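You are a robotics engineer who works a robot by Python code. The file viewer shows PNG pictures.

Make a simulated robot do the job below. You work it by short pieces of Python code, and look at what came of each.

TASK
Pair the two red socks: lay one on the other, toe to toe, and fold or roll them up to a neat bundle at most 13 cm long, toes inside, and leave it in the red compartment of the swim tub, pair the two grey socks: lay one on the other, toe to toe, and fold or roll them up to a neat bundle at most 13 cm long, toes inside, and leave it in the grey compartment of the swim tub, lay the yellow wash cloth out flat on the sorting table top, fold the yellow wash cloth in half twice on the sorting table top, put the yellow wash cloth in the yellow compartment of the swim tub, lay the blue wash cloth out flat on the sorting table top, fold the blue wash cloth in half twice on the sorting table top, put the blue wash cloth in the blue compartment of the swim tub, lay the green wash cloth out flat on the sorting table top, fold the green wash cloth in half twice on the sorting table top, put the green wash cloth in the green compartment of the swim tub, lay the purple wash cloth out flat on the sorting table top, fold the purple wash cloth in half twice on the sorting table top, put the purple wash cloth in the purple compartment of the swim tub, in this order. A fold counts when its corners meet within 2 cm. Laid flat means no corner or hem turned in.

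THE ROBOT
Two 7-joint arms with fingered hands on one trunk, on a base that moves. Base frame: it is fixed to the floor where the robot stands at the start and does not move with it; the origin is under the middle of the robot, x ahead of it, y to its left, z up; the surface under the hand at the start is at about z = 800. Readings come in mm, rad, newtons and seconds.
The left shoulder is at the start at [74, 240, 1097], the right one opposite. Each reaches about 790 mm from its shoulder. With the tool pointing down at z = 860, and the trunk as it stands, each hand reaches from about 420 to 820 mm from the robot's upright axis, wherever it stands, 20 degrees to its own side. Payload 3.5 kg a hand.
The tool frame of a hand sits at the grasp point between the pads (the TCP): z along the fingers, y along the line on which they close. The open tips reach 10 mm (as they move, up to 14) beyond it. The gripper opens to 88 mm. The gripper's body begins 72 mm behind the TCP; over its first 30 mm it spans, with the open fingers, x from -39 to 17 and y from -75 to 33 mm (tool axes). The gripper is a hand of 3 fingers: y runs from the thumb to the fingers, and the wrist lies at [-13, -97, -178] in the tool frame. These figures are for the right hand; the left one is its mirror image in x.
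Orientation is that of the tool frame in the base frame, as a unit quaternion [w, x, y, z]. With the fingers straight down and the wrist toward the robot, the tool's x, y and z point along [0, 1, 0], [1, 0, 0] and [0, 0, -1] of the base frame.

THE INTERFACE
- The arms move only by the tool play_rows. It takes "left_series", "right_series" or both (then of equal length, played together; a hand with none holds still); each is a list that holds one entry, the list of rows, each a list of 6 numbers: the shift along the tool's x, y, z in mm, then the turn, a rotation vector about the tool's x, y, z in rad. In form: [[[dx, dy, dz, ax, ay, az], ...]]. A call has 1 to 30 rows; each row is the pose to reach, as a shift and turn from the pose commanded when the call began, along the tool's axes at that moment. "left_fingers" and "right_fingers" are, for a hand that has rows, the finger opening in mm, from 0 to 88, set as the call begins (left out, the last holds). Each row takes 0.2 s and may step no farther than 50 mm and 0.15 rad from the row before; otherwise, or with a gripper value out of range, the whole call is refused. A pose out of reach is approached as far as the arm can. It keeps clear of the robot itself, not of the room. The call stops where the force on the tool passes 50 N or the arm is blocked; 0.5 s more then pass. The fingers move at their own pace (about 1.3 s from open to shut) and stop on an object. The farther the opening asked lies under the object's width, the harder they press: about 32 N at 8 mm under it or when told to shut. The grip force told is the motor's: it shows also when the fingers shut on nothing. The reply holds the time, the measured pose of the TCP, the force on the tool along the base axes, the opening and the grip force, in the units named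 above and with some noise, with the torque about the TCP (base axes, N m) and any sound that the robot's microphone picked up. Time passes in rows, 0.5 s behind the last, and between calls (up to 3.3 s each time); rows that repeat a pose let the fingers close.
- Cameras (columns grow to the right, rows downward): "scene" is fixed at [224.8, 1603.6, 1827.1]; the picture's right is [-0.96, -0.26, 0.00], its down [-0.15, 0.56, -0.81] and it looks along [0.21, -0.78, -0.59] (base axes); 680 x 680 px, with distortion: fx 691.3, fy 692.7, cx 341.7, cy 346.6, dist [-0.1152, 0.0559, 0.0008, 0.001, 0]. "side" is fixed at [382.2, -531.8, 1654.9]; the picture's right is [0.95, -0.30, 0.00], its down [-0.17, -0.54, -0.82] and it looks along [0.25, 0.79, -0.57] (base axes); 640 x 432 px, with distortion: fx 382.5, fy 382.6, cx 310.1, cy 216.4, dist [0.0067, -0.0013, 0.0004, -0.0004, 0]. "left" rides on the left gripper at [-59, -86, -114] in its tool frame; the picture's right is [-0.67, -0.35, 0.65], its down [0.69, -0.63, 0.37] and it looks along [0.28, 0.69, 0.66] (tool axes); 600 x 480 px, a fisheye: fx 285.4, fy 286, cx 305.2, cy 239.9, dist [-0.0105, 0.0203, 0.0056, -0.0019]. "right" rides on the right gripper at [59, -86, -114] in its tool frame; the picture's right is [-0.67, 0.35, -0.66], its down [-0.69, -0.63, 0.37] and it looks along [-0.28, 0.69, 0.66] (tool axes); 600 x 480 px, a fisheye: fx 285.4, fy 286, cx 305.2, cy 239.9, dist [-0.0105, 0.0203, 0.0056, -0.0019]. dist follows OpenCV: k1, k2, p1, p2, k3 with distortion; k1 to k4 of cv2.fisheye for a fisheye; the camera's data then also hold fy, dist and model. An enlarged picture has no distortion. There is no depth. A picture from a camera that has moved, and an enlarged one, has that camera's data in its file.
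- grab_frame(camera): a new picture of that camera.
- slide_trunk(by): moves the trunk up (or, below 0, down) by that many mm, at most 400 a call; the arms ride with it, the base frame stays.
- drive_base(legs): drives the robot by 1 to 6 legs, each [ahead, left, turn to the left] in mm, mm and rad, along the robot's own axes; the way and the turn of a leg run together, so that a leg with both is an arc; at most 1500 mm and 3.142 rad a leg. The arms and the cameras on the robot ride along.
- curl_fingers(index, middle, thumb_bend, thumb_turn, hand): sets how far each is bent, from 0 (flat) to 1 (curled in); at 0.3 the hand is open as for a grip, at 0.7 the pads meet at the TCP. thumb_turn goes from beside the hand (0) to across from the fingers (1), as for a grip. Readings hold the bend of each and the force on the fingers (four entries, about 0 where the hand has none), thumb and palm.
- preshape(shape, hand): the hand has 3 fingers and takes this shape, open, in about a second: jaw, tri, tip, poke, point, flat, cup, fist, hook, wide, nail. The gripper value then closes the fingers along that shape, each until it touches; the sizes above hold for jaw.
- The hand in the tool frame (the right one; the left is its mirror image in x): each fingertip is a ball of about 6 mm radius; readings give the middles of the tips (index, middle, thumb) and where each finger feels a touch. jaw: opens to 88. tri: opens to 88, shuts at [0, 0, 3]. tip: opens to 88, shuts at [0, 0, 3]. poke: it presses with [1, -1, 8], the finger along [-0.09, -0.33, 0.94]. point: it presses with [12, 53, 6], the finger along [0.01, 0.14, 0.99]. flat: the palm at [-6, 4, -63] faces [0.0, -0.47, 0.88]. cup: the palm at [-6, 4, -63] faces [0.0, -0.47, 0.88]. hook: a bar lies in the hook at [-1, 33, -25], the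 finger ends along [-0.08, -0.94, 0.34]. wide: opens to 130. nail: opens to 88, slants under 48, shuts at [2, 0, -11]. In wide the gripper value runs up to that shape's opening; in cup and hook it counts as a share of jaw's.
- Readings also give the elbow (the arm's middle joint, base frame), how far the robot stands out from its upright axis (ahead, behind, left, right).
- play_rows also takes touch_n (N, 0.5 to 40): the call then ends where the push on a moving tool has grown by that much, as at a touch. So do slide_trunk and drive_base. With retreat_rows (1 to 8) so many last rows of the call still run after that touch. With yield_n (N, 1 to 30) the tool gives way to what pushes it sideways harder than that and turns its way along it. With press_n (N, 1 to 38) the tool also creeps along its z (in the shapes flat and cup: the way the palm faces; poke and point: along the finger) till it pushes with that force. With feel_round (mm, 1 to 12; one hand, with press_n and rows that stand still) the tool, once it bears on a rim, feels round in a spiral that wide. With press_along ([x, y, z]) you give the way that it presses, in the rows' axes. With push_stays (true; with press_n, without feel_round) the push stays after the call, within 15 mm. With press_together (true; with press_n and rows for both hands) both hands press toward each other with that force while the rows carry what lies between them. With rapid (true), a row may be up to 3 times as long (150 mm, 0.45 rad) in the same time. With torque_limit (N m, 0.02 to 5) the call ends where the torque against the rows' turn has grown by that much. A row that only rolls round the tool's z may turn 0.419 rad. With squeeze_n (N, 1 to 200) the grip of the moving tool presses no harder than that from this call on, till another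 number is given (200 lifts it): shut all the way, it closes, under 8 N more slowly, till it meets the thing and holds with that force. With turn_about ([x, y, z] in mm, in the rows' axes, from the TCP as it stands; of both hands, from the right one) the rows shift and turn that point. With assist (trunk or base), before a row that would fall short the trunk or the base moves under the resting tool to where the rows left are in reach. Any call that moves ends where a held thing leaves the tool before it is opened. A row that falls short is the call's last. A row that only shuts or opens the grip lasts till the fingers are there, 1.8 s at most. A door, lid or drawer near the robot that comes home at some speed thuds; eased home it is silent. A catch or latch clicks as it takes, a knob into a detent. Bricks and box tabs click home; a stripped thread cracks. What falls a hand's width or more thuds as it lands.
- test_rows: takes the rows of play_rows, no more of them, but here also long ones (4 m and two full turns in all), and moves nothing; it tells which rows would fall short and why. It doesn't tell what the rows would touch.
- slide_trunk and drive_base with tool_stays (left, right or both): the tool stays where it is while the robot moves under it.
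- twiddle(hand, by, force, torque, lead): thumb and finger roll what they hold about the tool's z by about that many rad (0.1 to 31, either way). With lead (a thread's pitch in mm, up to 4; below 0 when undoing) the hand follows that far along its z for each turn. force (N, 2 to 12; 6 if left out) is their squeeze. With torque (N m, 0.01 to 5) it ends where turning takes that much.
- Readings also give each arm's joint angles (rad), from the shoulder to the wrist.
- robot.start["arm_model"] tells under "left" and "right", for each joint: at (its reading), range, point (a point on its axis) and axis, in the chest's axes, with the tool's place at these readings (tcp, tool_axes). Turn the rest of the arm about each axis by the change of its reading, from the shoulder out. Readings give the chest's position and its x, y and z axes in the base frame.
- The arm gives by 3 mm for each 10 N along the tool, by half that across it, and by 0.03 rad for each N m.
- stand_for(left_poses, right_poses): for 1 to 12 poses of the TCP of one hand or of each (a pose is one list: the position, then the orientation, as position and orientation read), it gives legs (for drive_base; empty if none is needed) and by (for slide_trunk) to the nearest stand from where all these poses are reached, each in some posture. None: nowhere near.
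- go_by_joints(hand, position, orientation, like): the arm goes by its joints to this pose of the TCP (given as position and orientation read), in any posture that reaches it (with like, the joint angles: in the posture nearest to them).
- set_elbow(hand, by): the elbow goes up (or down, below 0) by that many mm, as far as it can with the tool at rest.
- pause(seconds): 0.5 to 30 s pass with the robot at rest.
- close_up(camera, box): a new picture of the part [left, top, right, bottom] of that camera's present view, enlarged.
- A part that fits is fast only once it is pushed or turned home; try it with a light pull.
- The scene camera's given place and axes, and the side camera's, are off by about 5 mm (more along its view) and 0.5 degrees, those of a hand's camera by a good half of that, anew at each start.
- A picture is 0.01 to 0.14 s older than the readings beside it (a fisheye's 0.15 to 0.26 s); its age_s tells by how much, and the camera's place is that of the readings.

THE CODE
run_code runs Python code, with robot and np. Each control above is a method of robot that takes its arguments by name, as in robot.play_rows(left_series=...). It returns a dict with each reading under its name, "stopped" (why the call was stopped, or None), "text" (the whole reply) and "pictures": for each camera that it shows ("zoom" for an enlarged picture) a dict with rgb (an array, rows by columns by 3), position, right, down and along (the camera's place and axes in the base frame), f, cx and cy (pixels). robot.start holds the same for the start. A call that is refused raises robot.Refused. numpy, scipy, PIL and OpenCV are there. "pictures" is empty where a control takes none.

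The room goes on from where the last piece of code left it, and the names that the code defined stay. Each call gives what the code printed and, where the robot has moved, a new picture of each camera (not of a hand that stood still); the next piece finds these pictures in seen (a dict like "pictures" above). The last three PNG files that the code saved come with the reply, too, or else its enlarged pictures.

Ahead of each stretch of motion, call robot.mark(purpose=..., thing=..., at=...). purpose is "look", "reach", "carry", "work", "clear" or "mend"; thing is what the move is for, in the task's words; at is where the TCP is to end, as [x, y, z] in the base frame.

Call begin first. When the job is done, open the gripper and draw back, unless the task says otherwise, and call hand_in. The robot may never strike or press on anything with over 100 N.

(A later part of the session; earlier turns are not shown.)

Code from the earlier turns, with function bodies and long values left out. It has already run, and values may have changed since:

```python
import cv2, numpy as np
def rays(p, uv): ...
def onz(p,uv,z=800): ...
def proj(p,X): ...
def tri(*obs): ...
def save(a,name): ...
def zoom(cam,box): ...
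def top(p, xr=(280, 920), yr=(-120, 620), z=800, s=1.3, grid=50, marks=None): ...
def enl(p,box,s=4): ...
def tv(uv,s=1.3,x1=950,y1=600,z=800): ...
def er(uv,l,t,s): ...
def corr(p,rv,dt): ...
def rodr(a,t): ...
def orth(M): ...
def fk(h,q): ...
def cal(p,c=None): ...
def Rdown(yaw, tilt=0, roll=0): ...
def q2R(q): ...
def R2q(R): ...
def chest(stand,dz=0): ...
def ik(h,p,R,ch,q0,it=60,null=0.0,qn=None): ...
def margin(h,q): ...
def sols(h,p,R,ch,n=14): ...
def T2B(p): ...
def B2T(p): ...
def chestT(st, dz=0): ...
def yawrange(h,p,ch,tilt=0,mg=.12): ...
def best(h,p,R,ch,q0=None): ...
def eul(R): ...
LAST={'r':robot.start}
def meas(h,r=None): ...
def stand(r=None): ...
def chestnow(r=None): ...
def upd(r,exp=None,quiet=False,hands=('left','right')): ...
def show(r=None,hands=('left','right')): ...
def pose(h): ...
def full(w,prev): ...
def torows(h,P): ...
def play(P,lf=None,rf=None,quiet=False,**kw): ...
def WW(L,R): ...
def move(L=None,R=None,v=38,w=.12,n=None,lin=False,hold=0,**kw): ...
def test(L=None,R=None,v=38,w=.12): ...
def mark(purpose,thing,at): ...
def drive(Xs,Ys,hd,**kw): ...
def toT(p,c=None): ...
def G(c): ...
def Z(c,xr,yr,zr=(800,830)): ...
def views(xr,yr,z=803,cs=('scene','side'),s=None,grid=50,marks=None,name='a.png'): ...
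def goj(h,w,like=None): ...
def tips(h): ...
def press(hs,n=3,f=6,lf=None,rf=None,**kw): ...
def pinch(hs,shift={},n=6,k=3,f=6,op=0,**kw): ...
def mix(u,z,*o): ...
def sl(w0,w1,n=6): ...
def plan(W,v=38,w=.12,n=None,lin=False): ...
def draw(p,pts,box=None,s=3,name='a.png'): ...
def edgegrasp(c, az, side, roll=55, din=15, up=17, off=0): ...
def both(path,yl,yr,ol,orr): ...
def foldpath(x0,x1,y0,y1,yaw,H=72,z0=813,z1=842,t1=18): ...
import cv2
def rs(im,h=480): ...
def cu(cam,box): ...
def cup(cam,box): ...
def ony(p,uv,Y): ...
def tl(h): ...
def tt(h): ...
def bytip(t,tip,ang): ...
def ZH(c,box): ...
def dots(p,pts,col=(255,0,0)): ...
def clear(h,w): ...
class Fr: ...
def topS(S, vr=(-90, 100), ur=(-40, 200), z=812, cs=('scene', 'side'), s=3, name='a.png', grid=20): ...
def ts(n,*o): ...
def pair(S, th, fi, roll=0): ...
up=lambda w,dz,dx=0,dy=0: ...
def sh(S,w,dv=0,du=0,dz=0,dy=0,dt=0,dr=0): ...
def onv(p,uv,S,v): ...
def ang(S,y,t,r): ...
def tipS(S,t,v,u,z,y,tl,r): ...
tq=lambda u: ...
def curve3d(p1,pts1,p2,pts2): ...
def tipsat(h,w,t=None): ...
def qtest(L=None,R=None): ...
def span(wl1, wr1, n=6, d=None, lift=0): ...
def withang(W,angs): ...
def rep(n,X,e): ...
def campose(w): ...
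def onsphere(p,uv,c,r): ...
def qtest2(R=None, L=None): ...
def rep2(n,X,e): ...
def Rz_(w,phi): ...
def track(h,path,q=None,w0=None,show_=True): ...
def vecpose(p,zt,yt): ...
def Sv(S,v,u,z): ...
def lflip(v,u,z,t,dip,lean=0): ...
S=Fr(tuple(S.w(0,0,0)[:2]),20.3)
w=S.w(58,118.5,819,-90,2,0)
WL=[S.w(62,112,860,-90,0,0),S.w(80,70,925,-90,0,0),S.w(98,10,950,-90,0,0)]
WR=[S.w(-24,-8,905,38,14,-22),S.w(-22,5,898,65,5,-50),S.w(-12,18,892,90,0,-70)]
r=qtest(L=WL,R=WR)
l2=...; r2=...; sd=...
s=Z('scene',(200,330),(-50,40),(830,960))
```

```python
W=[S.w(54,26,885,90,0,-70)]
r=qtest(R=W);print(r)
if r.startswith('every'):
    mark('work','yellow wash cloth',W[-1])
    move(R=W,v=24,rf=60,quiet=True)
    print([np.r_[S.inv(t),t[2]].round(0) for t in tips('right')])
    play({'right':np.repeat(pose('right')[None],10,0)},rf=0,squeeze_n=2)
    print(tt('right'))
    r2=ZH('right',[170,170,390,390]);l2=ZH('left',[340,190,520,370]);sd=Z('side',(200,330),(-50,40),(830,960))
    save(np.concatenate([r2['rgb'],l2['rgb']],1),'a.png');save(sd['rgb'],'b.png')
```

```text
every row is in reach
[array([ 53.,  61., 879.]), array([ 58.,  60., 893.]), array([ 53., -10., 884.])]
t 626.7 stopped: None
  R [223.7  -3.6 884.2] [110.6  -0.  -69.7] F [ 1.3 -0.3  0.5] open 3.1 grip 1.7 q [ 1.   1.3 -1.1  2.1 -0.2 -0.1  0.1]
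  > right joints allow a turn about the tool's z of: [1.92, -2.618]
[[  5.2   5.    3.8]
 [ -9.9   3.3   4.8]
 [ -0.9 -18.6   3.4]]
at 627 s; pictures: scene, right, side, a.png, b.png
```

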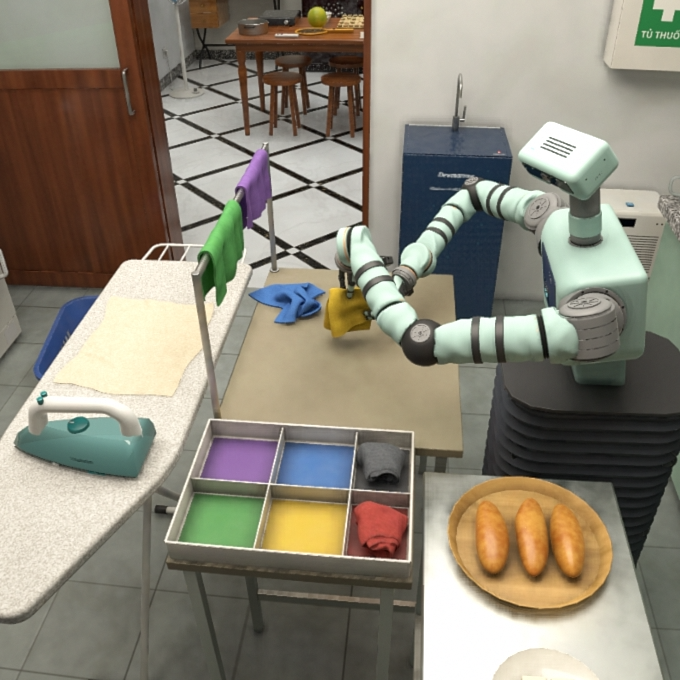

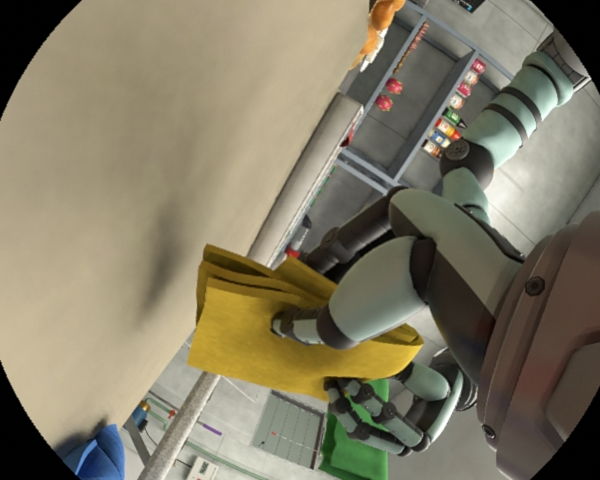

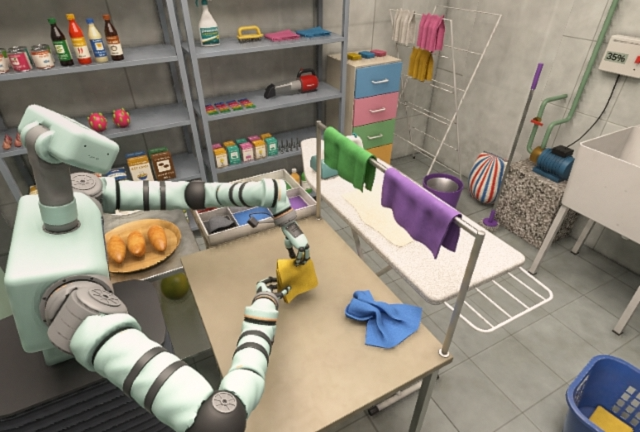

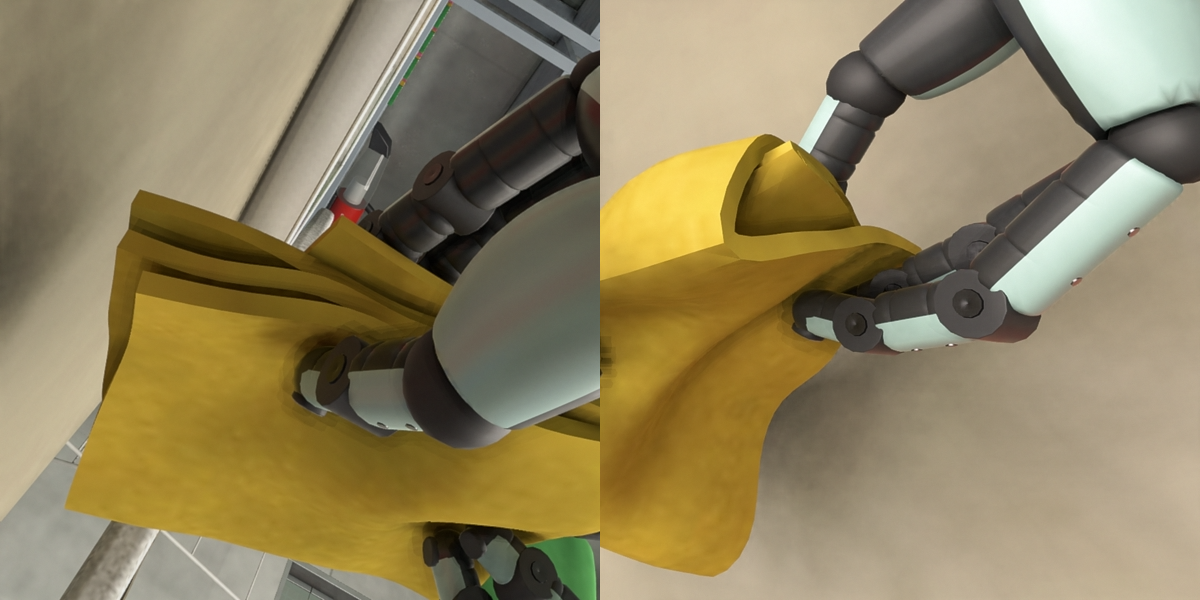

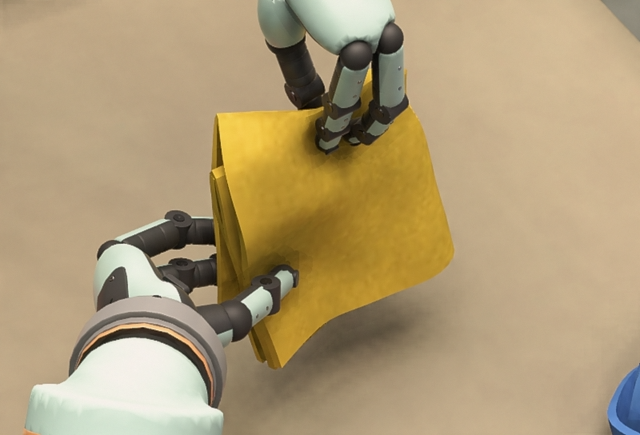

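```python
w=pose('right')
move(R=[sh(S,w,3,0,-15)],n=4,lin=True,hold=1)
print(tt('right'))
r2=ZH('right',[170,170,390,390]);l2=ZH('left',[340,190,520,370]);sd=Z('side',(200,330),(-50,40),(830,960))
save(np.concatenate([r2['rgb'],l2['rgb']],1),'a.png');save(sd['rgb'],'b.png')
```

```text
t 627.9 stopped: None
  R [229.1  -0.6 868.9] [110.5  -0.1 -69.8] F [0.5 0.5 2.4] open 3.1 grip 2.5 q [ 0.9  1.2 -1.1  2.1 -0.2 -0.   0.1]
  > right joints allow a turn about the tool's z of: [1.92, -2.618]
[[  5.2   5.    3.8]
 [ -9.9   3.3   4.8]
 [ -2.6 -18.6   2.7]]
at 628 s; pictures: scene, right, side, a.png, b.png
```

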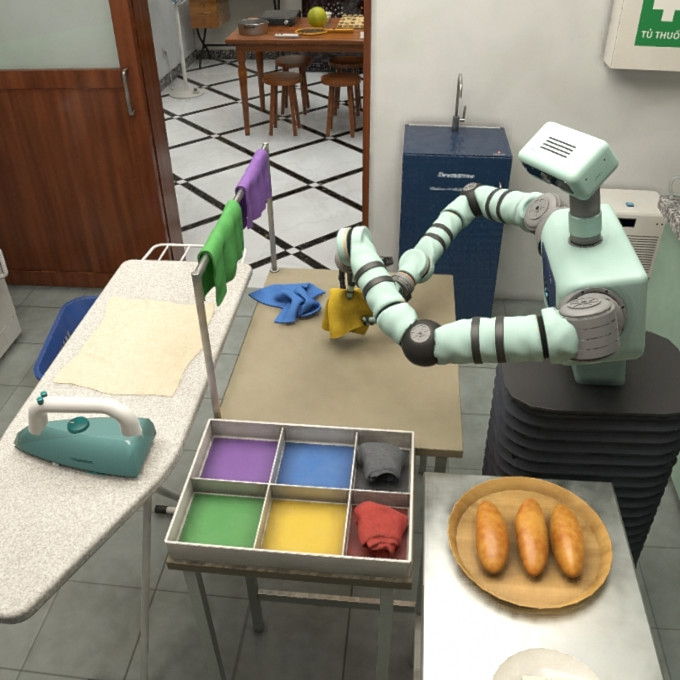

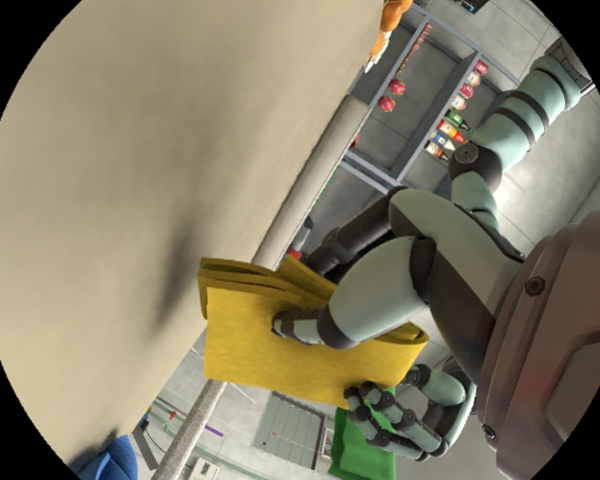

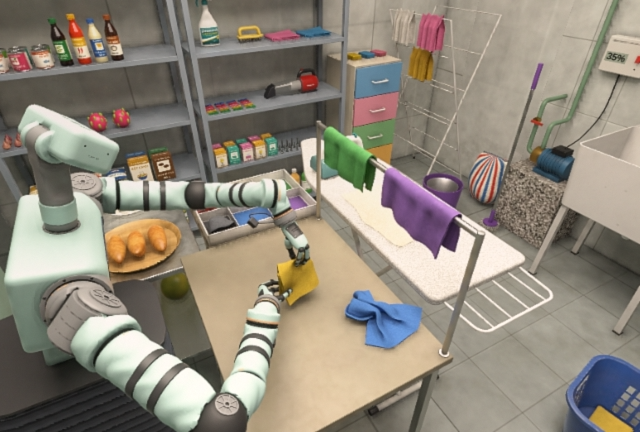

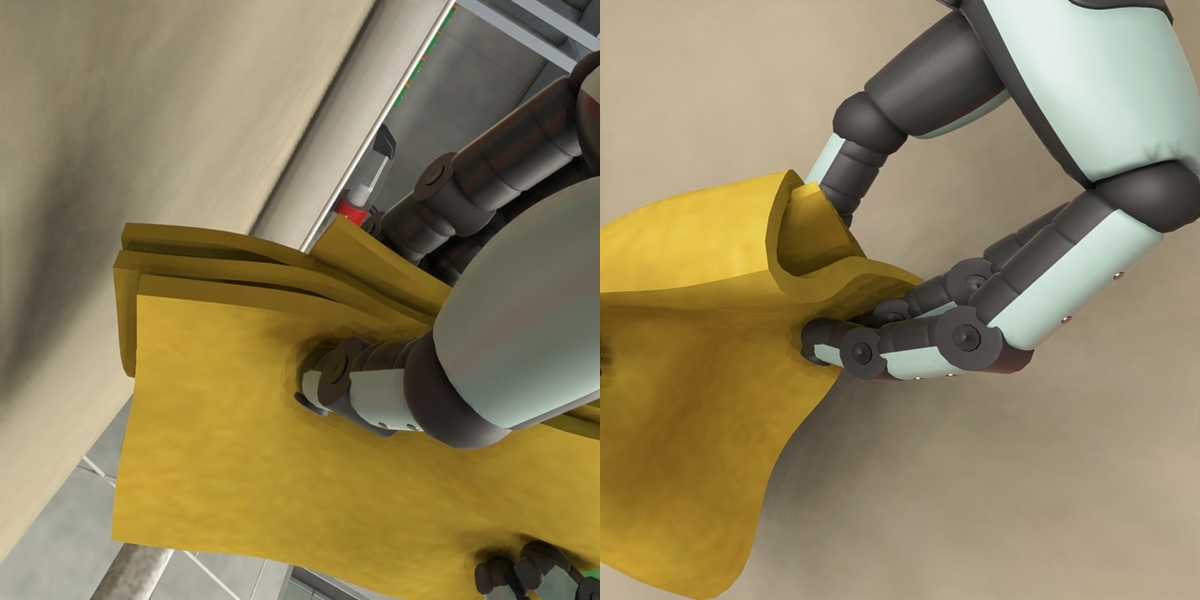

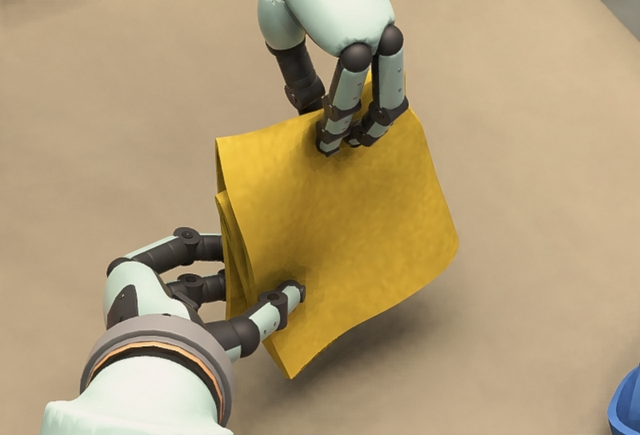

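```python
w=pose('right')
move(R=[sh(S,w,-2,0,-11)],n=4,lin=True,hold=2,rf=0,squeeze_n=1)
print(tt('right'),tt('left'),LAST['r']['left_ft_force'])
r2=ZH('right',[170,170,390,390]);l2=ZH('left',[340,190,520,370]);sd=Z('side',(200,330),(-50,40),(820,960))
save(np.concatenate([r2['rgb'],l2['rgb']],1),'a.png');save(sd['rgb'],'b.png')
```

```text
t 629.3 stopped: None
  R [226.7  -0.2 860.6] [110.5  -0.1 -70. ] F [1.9 0.7 7. ] open 1.5 grip 0.7 q [ 0.9  1.2 -1.1  2.1 -0.2 -0.   0.1]
  > right joints allow a turn about the tool's z of: [1.92, -3.84]
[[  5.2   5.    3.8]
 [-10.2   4.2   5.1]
 [ -2.7 -18.8   2.9]] [[ -5.6  -1.2   3.3]
 [  8.8   2.2   4.6]
 [  1.1 -15.7   2.6]] [-0.8, -0.4, -7.4]
at 629 s; pictures: scene, right, side, a.png, b.png
```

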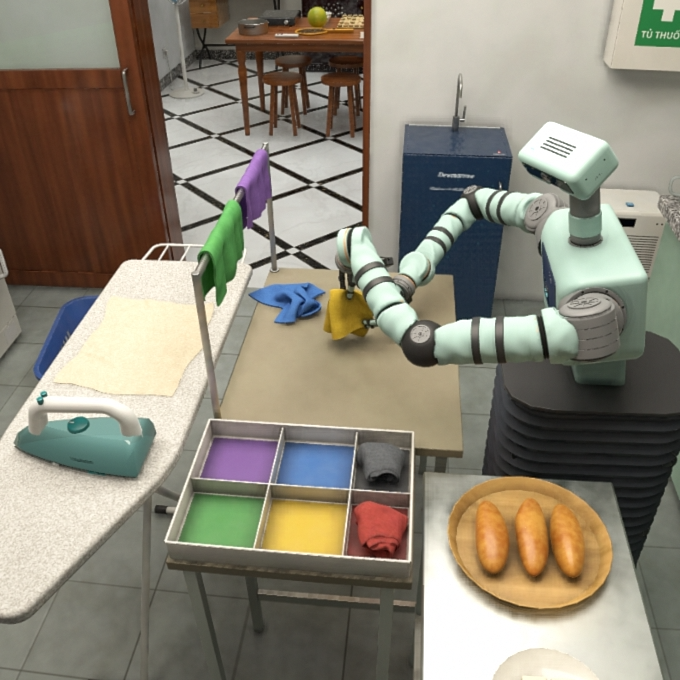

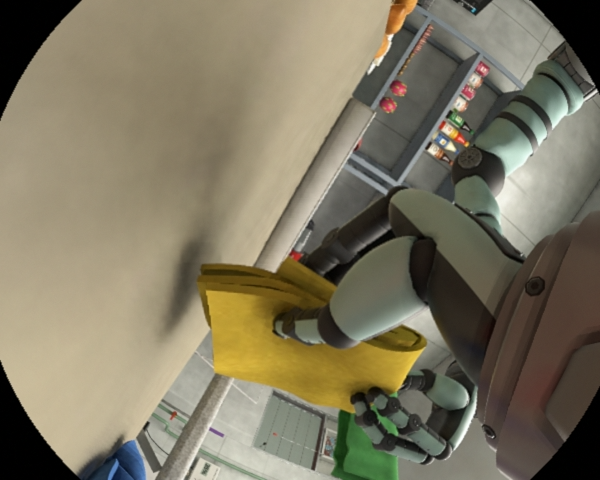

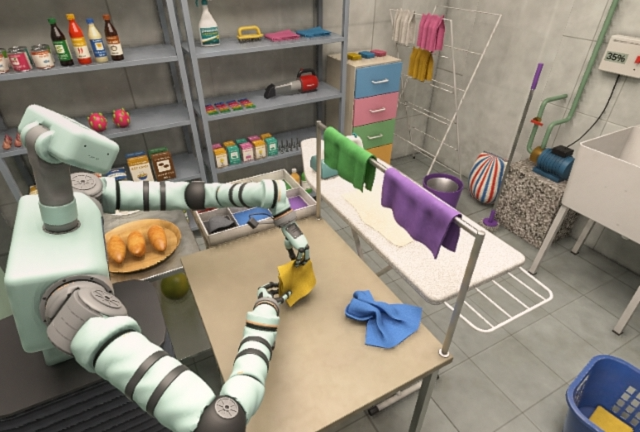

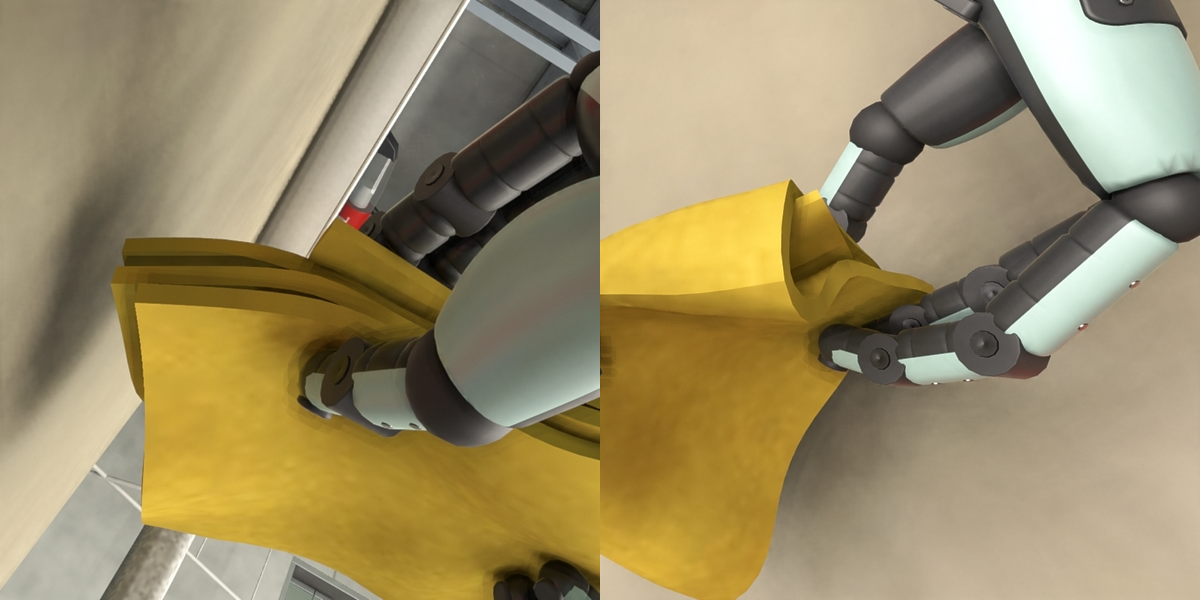

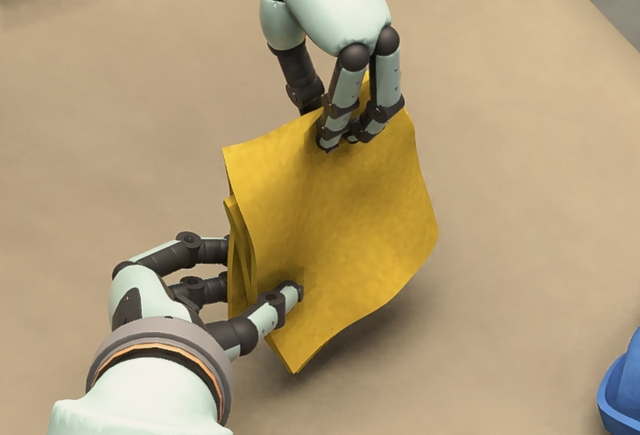

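```python
play({'right':np.repeat(pose('right')[None],3,0)},rf=7)
print(tt('right'),LAST['r']['left_ft_force'])
r2=ZH('right',[170,170,390,390]);l2=ZH('left',[340,190,520,370]);sd=Z('side',(200,330),(-50,40),(820,960))
save(np.concatenate([r2['rgb'],l2['rgb']],1),'a.png');save(sd['rgb'],'b.png')
```

```text
t 631.2 stopped: None
  R [225.6  -0.9 862.4] [110.5  -0.1 -70. ] F [0.6 0.8 4.3] open 10.2 grip 1.0 q [ 0.9  1.2 -1.1  2.1 -0.2 -0.   0.1]
  > right joints allow a turn about the tool's z of: [1.92, -3.84]
[[  5.3  12.6   3.1]
 [ -9.4  12.    3.3]
 [ -0.6 -11.4   3.3]] [-1.2, -0.1, -5.0]
at 632 s; pictures: scene, right, side, a.png, b.png
```

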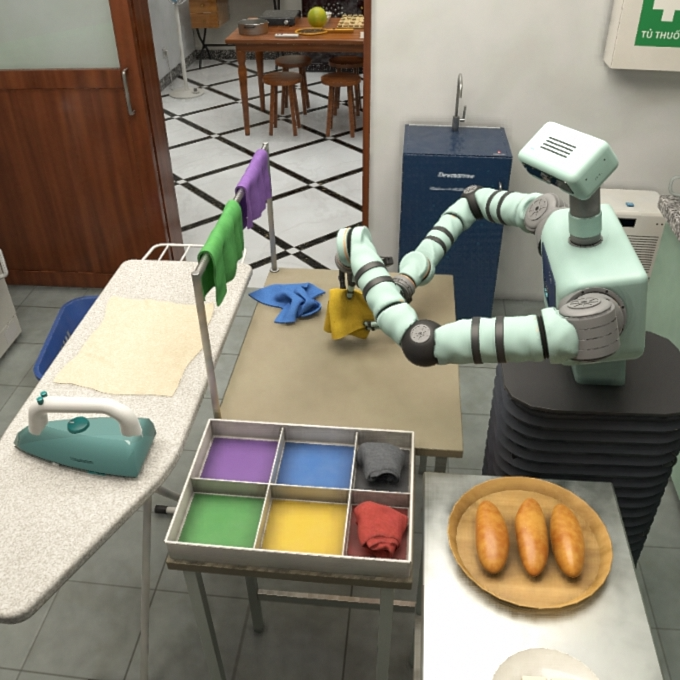

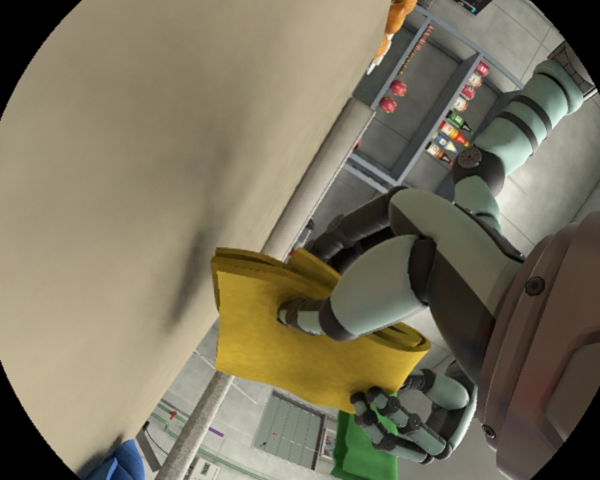

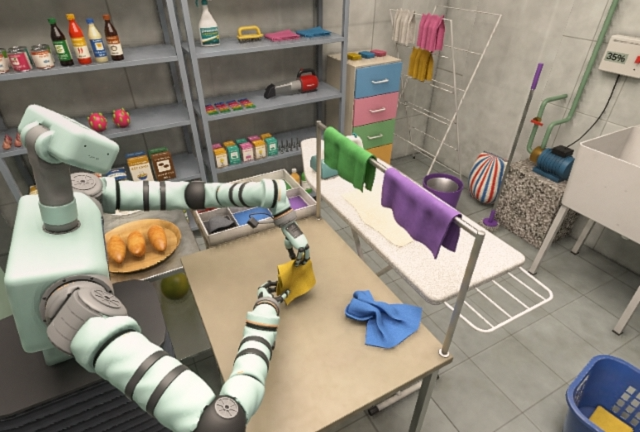

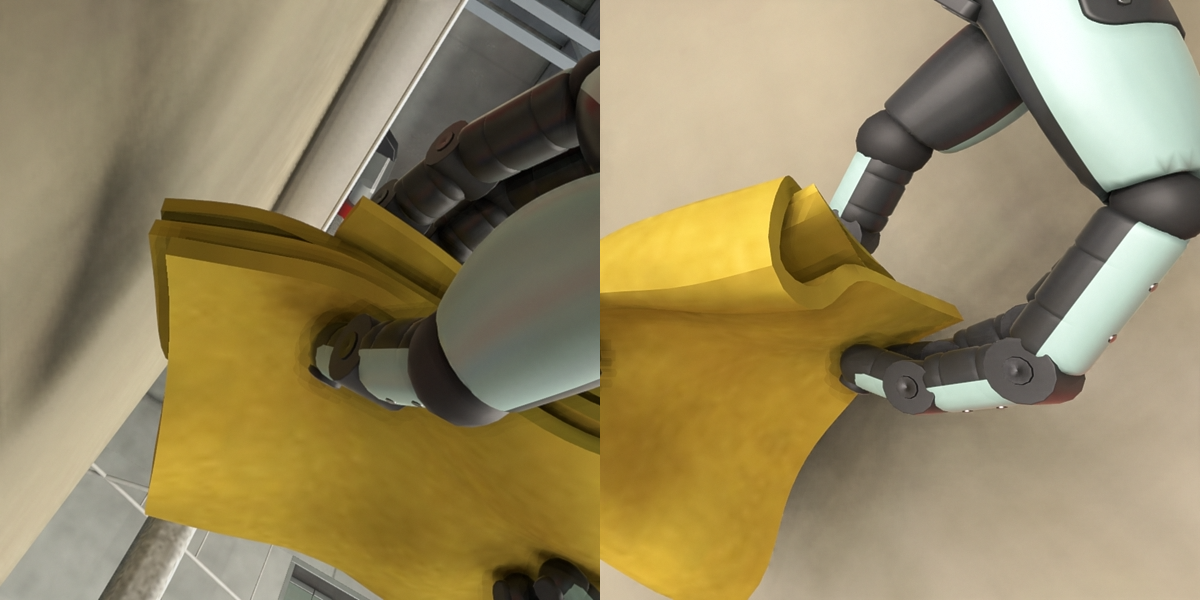

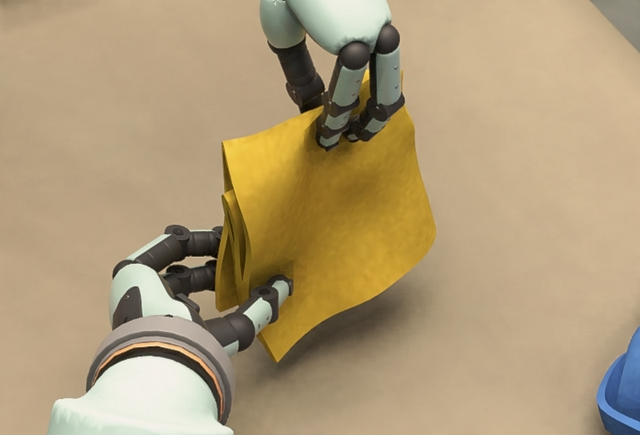

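```python
w=pose('right')
move(R=[sh(S,w,-4,0,-13)],n=5,lin=True,hold=2)
print(tt('right'),tt('left'),LAST['r']['left_ft_force'])
r2=ZH('right',[170,170,390,390]);l2=ZH('left',[340,190,520,370]);sd=Z('side',(200,330),(-50,40),(820,960))
save(np.concatenate([r2['rgb'],l2['rgb']],1),'a.png');save(sd['rgb'],'b.png')
```

```text
t 633.0 stopped: None
  R [223.   -1.3 846.8] [110.5  -0.1 -70. ] F [0.6 0.2 3.4] open 9.0 grip 0.6 q [ 0.8  1.2 -1.1  2.  -0.3 -0.   0. ]
  > right joints allow a turn about the tool's z of: [1.92, -3.84]
[[  5.5  11.9   2.8]
 [ -9.1  13.1   3.7]
 [ -0.6 -11.4   3.3]] [[ -4.7  -0.9   1.7]
 [  8.8   2.2   4.6]
 [  2.7 -15.8   2.9]] [-1.4, 0.7, -2.0]
at 633 s; pictures: scene, right, side, a.png, b.png
```

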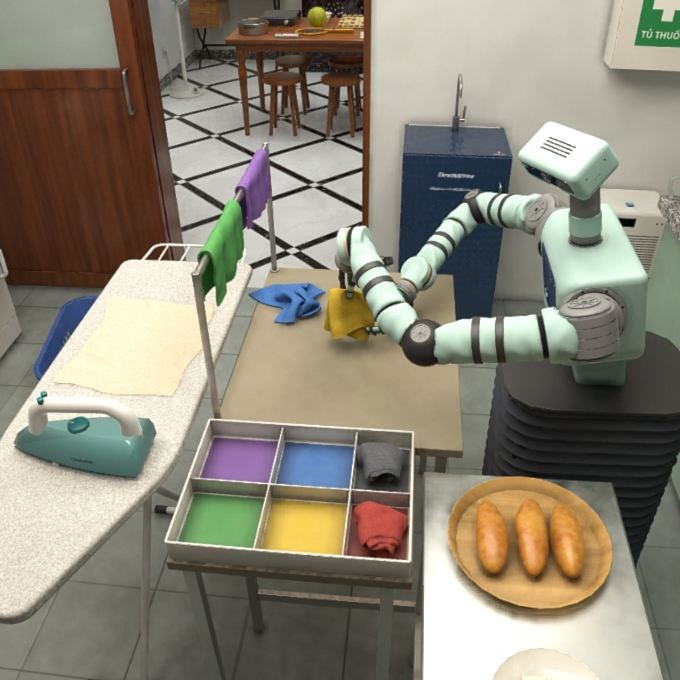

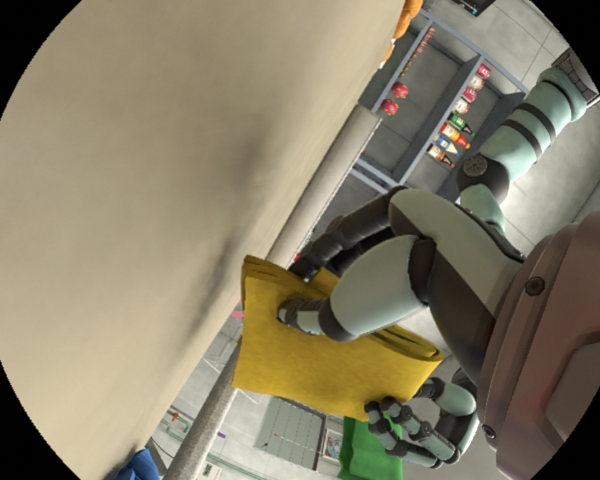

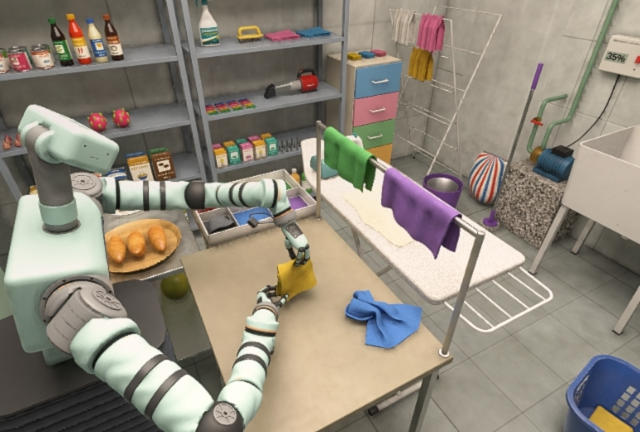

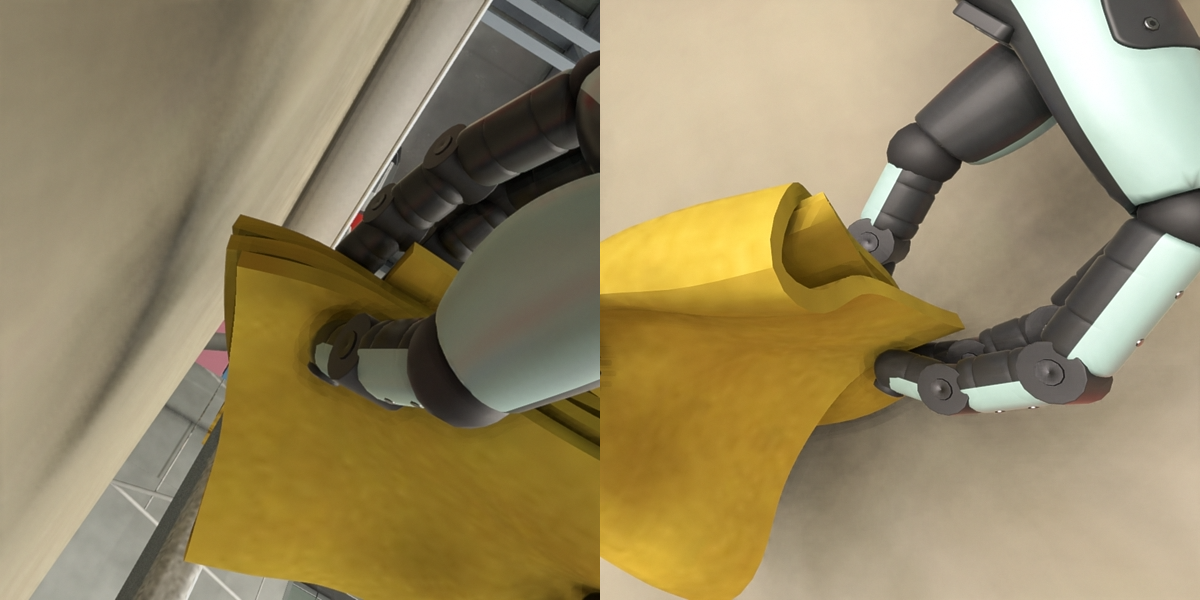

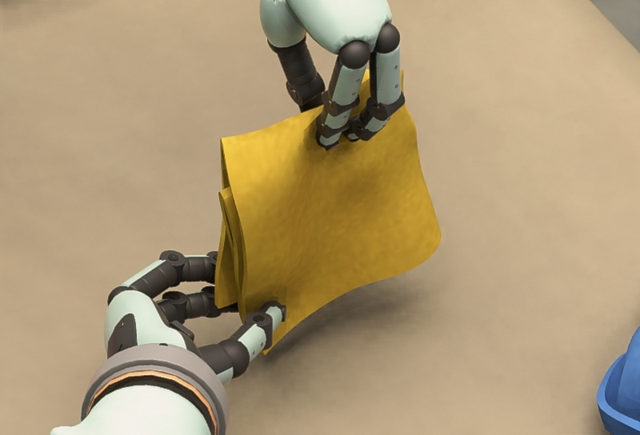

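```python
w=pose('right')
move(R=[sh(S,w,2,0,13)],n=4,hold=2,rf=0,squeeze_n=200)
print(tt('right'),meas('left')[0]-meas('right')[0])
F=Fr((150,140),58)
wl0,wr0=pose('left'),pose('right')
# right grip, then left grip by the plane's lean
def pairpath(keys):
    A=[];B=[]
    for (x,y,z,hd,th,dv,L),al,ar in keys:
        f=Fr((x,y),hd);B.append(f.w(0,0,z,*ar));A.append(f.w(dv,-L*np.sin(np.radians(th)),z+L*np.cos(np.radians(th)),*al))
    return A,B
keys=[((195,70,878,32,18,45,84),(-90,-8,0),(80,14,-58)),
      ((150,150,885,48,45,45,82),(-90,-24,0),(50,36,-25)),
      ((118,165,872,58,62,45,80),(-90,-36,0),(24,43,0)),
      ((132,152,845,58,73,45,77),(-90,-43,0),(10,42,12)),
      ((155,137,827,58,84,45,74),(-90,-47,0),(0,40,20))]
WL,WR=pairpath(keys)
for a,b in zip(WL,WR): print(np.round(a),np.round(b),Rdown(*b[3:])[:,1].round(2),Rdown(*b[3:])[:,2].round(2),clear('right',b)[1][2].round(0),clear('right',b)[5].round(0))
print(qtest(L=WL,R=WR));track('left',WL);track('right',WR)
```

```text
t 634.3 stopped: None
  R [224.4  -0.6 858.3] [110.5  -0.1 -70. ] F [ 0.6 -0.2  0.4] open 6.6 grip 32.4 q [ 0.9  1.2 -1.1  2.1 -0.2 -0.   0.1]
  > right joints allow a turn about the tool's z of: [1.92, -2.618]
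[[ 4.3  7.7  1.7]
 [-5.6 11.3  2.6]
 [-0.7 -7.2  1.2]] [48.2 -2.1 89.6]
[247.  72. 958. -58.  -8.   0.] [195.  70. 878. 112.  14. -58.] [-0.4  0.9  0.2] [ 0.7  0.4 -0.5] 883.0 [109. -58. 867.]
[223. 145. 943. -42. -24.   0.] [150. 150. 885.  98.  36. -25.] [-0.1  0.8  0.6] [ 0.3  0.6 -0.7] 888.0 [ 65.  21. 898.]
[202. 166. 910. -32. -36.   0.] [118. 165. 872.  82.  43.   0.] [0.1 0.7 0.7] [ 0.1  0.7 -0.7] 874.0 [ 40.  34. 897.]
[218. 151. 868. -32. -43.   0.] [132. 152. 845.  68.  42.  12.] [0.3 0.7 0.7] [ 0.1  0.7 -0.7] 841.0 [ 46.  29. 879.]
[241. 136. 835. -32. -47.   0.] [155. 137. 827.  58.  40.  20.] [0.4 0.7 0.6] [ 0.   0.7 -0.7] 820.0 [ 63.  20. 869.]
every row is in reach
[ 1.6  0.6 -1.   1.5  1.8 -1.5  0.7] 0.0 elb [  98.  392. 1090.] z [-0.1  0.1 -1. ] y [ 0.5 -0.8 -0.1] wr [ 220.  139. 1148.]
[ 1.7  0.7 -1.2  1.6  2.  -1.7  1. ] 0.0 elb [  92.  422. 1124.] z [-0.3  0.3 -0.9] y [ 0.7 -0.6 -0.4] wr [ 220.  165. 1145.]
[ 1.7  0.7 -1.3  1.5  2.2 -1.8  1.2] 0.0 elb [  94.  415. 1122.] z [-0.5  0.3 -0.8] y [ 0.7 -0.4 -0.6] wr [ 231.  163. 1111.]
[ 1.6  0.5 -1.3  1.2  2.2 -2.   1.1] 0.0 elb [ 100.  367. 1084.] z [-0.6  0.4 -0.7] y [ 0.6 -0.4 -0.7] wr [ 268.  135. 1064.]
[ 1.6  0.3 -1.1  0.8  2.1 -2.1  1. ] 0.0 elb [  92.  308. 1049.] z [-0.6  0.4 -0.7] y [ 0.6 -0.4 -0.7] wr [ 302.  113. 1027.]
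[ 1.1  1.1 -1.3  2.1  0.1 -0.1  0.1] 0.0 elb [  -9. -346. 1035.] z [ 0.7  0.4 -0.5] y [-0.4  0.9  0.2] wr [106. -95. 957.]
[ 1.2  1.  -1.4  2.   0.5 -0.   0.4] 0.0 elb [  32. -301. 1031.] z [ 0.3  0.6 -0.7] y [-0.1  0.8  0.6] wr [112. -34. 963.]
[ 1.2  0.9 -1.4  2.   0.5  0.1  0.5] 0.0 elb [  30. -294. 1012.] z [ 0.1  0.7 -0.7] y [0.1 0.7 0.7] wr [104. -27. 936.]
[ 1.1  0.9 -1.3  2.   0.5  0.1  0.7] 0.0 elb [  15. -299.  988.] z [ 0.1  0.7 -0.7] y [0.3 0.7 0.7] wr [108. -40. 907.]
[ 1.   0.9 -1.3  1.9  0.5  0.1  0.8] 0.0 elb [  10. -301.  980.] z [ 0.   0.7 -0.7] y [0.4 0.7 0.6] wr [122. -54. 889.]
at 634 s; pictures: scene, right, side
```

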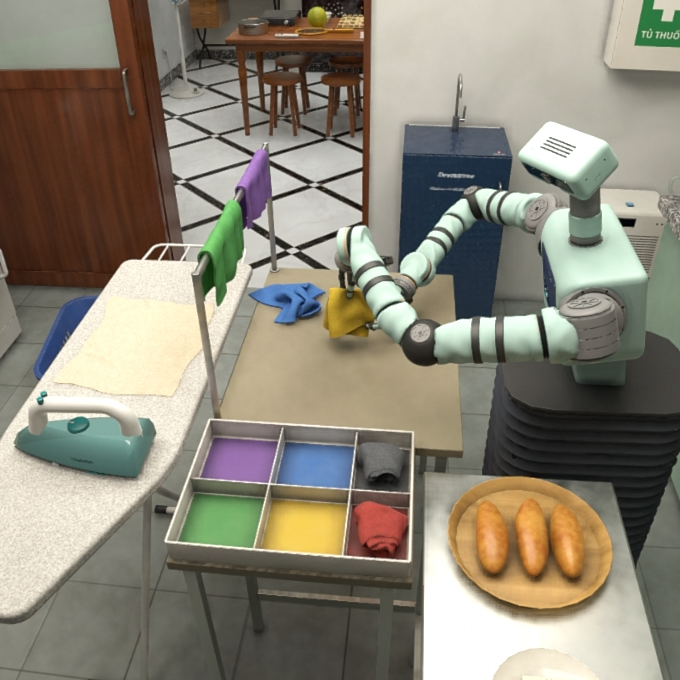

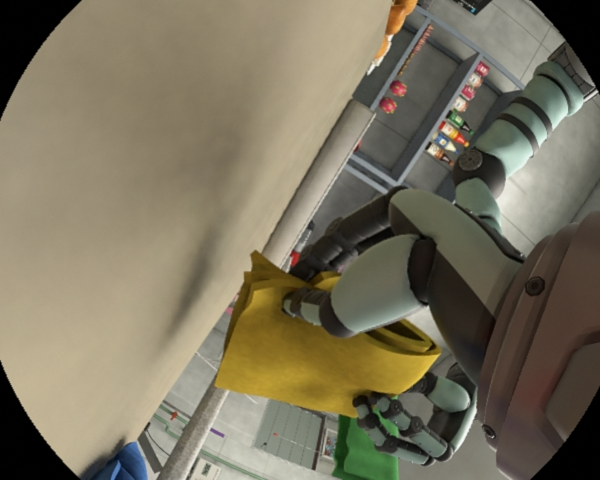

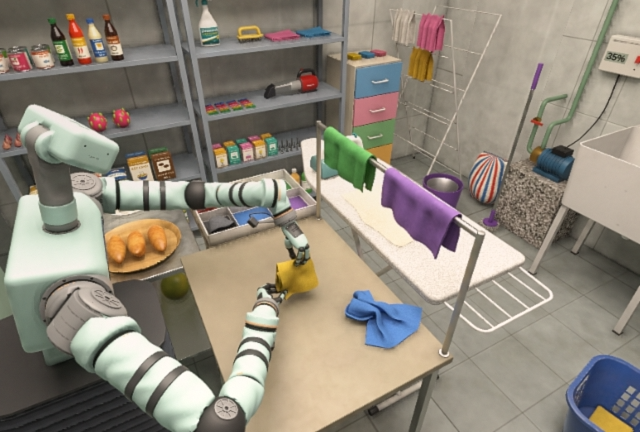

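```python
import inspect
show()
print(len(WL),len(WR))
for a,b in zip(WL,WR): print(np.round(a,0),np.round(b,0))
print(qtest(L=WL,R=WR))
```

```text
t 634.3 stopped: None
  L [272.7  -2.7 947.9] [-69.7   0.2   0.3] F [ 0.  -0.5  0. ] open 0.1 grip 32.2 q [ 1.5  0.3 -0.8  1.2  1.6 -1.5  0.3]
  R [224.4  -0.6 858.3] [110.5  -0.1 -70. ] F [ 0.6 -0.2  0.4] open 6.6 grip 32.4 q [ 0.9  1.2 -1.1  2.1 -0.2 -0.   0.1]
  > right joints allow a turn about the tool's z of: [1.92, -2.618]
5 5
[247.  72. 958. -58.  -8.   0.] [195.  70. 878. 112.  14. -58.]
[223. 145. 943. -42. -24.   0.] [150. 150. 885.  98.  36. -25.]
[202. 166. 910. -32. -36.   0.] [118. 165. 872.  82.  43.   0.]
[218. 151. 868. -32. -43.   0.] [132. 152. 845.  68.  42.  12.]
[241. 136. 835. -32. -47.   0.] [155. 137. 827.  58.  40.  20.]
every row is in reach
at 634 s; pictures: scene, side
```

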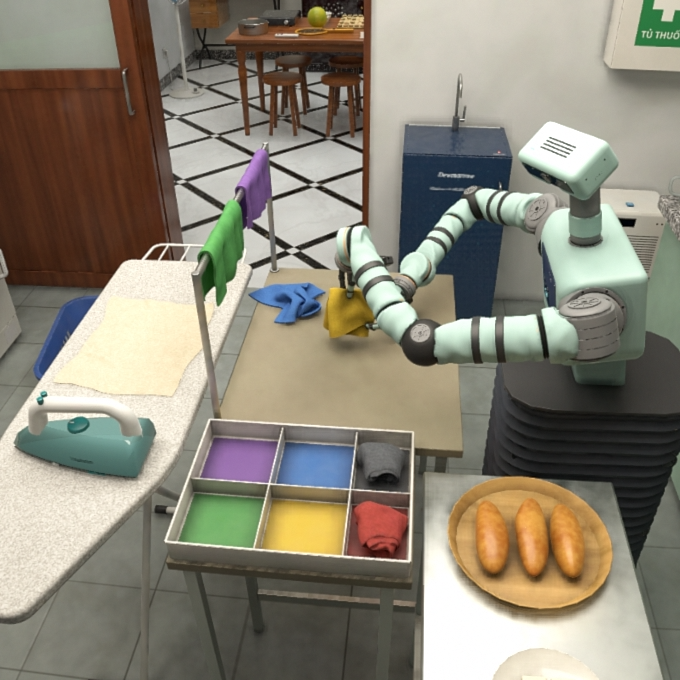

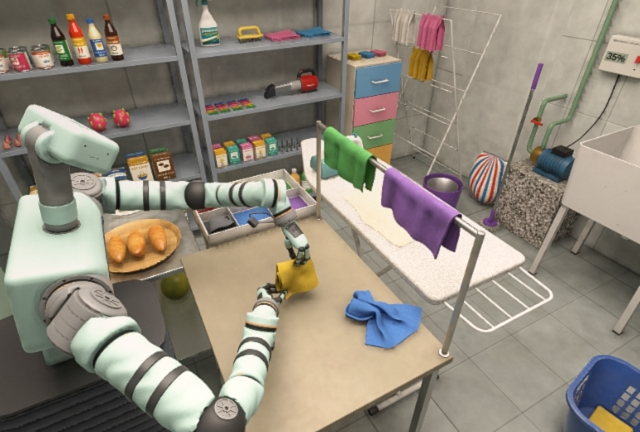

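```python
mark('work','yellow wash cloth',WR[-1])
r=move(L=WL,R=WR)
S=F
ps=topS(S,(-70,150),(-150,70),815,('scene','side','left','right'),s=2.2)
```

```text
t 638.1 stopped: None
  L [242.7 137.4 832.7] [-32.  -46.7   0.1] F [ 0.7 -0.3  0.8] open 0.1 grip 31.7 q [ 1.6  0.3 -1.2  0.8  2.1 -2.1  1. ]
  R [155.4 134.5 829.1] [58.2 40.4 20.1] F [-0.9  0.8  0.5] open 4.7 grip 31.5 q [ 1.   0.9 -1.3  1.9  0.5  0.1  0.7]
  > left joints allow a turn about the tool's z of: [0.524, -1.047] | right joints allow a turn about the tool's z of: [1.92, -1.92]
at 638 s; pictures: scene, right, left, side, a.png
```

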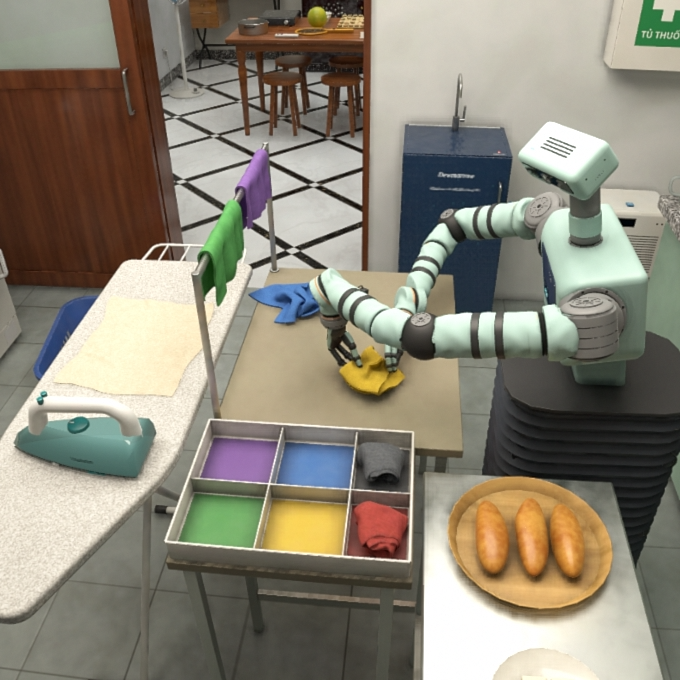

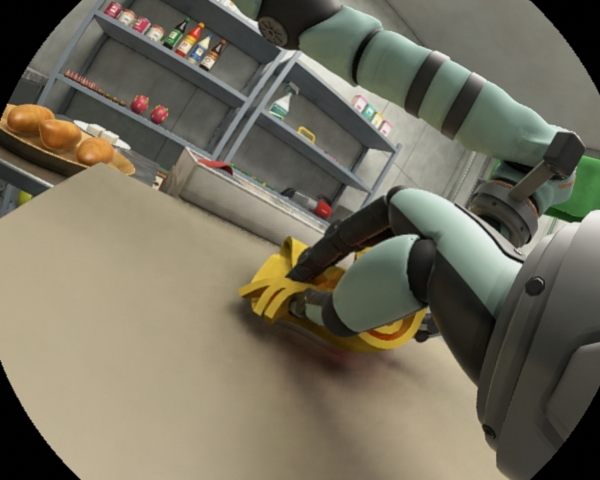

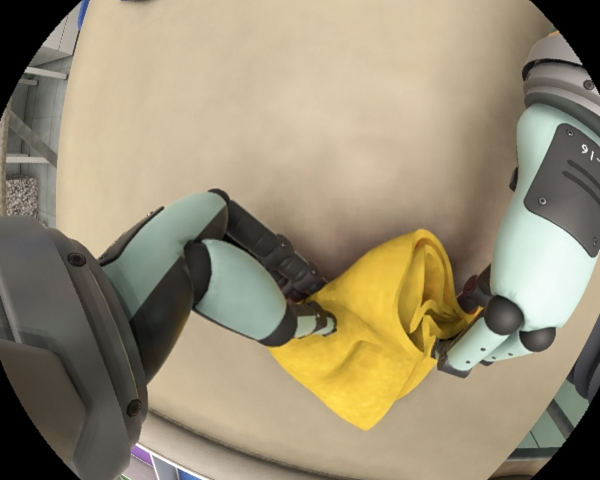

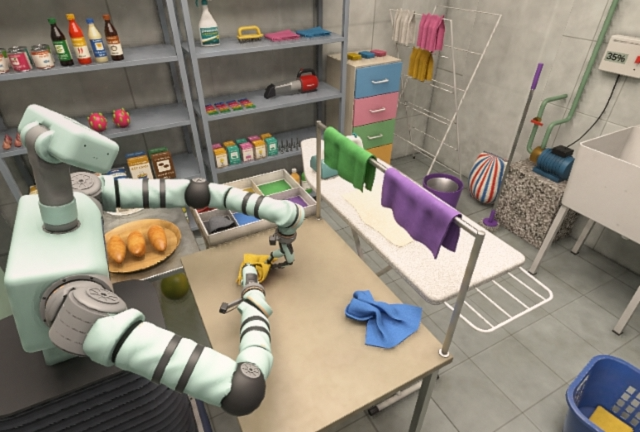

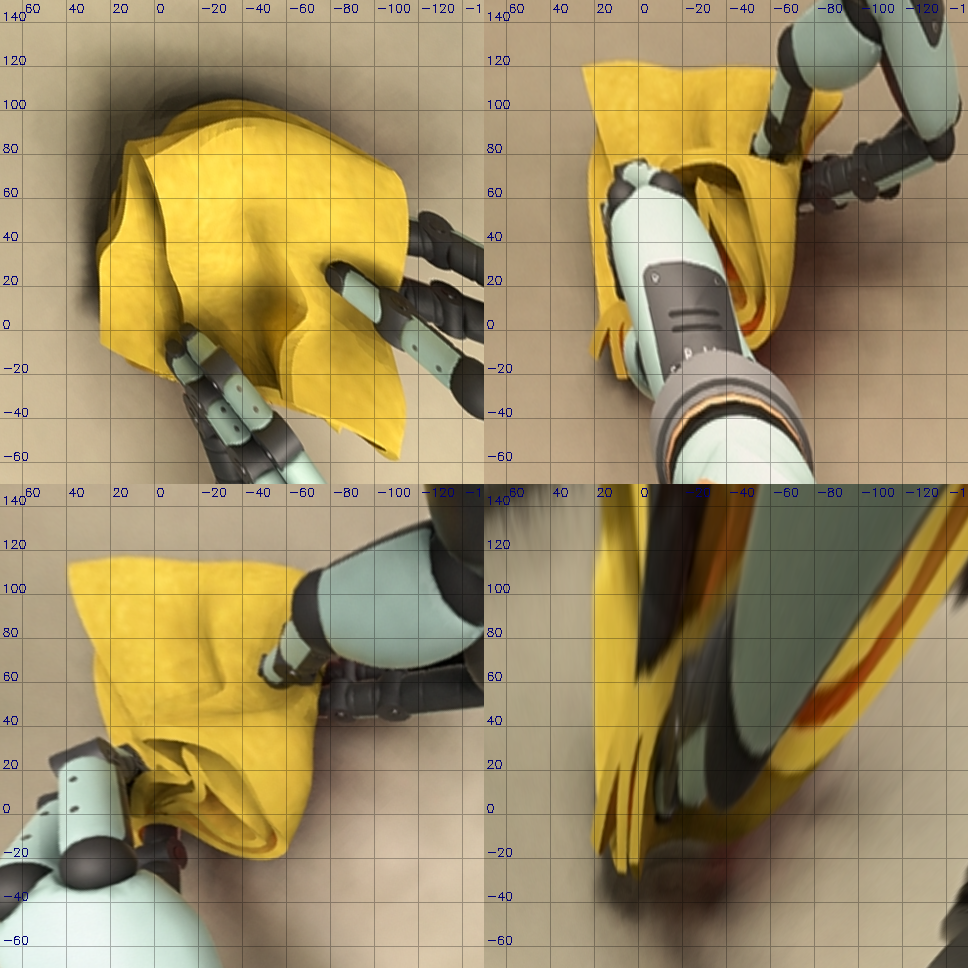

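```python
a=Z('scene',(110,290),(70,240),(800,870));b=Z('side',(110,290),(70,240),(800,870));c=ZH('left',[250,210,510,440]);d=ZH('right',[225,215,445,385])
def grid4(ims,name='a.png',sz=(620,560)):
    o=[]
    for im in ims:
        im=im['rgb'] if isinstance(im,dict) else im
        k=min(sz[0]/im.shape[1],sz[1]/im.shape[0]);t=cv2.resize(np.ascontiguousarray(im),None,fx=k,fy=k,interpolation=cv2.INTER_CUBIC)
        z=np.zeros((sz[1],sz[0],3),np.uint8);z[:t.shape[0],:t.shape[1]]=t[:sz[1],:sz[0]];o.append(z);print('k',round(k,3),im.shape)
    while len(o)%2:o.append(o[0]*0)
    save(np.concatenate([np.concatenate(o[i:i+2],1) for i in range(0,len(o),2)],0),name)
save(a['rgb'],'a.png');save(c['rgb'],'b.png');save(d['rgb'],'c.png')
```

```text
at 638 s; pictures: a.png, b.png, c.png
```

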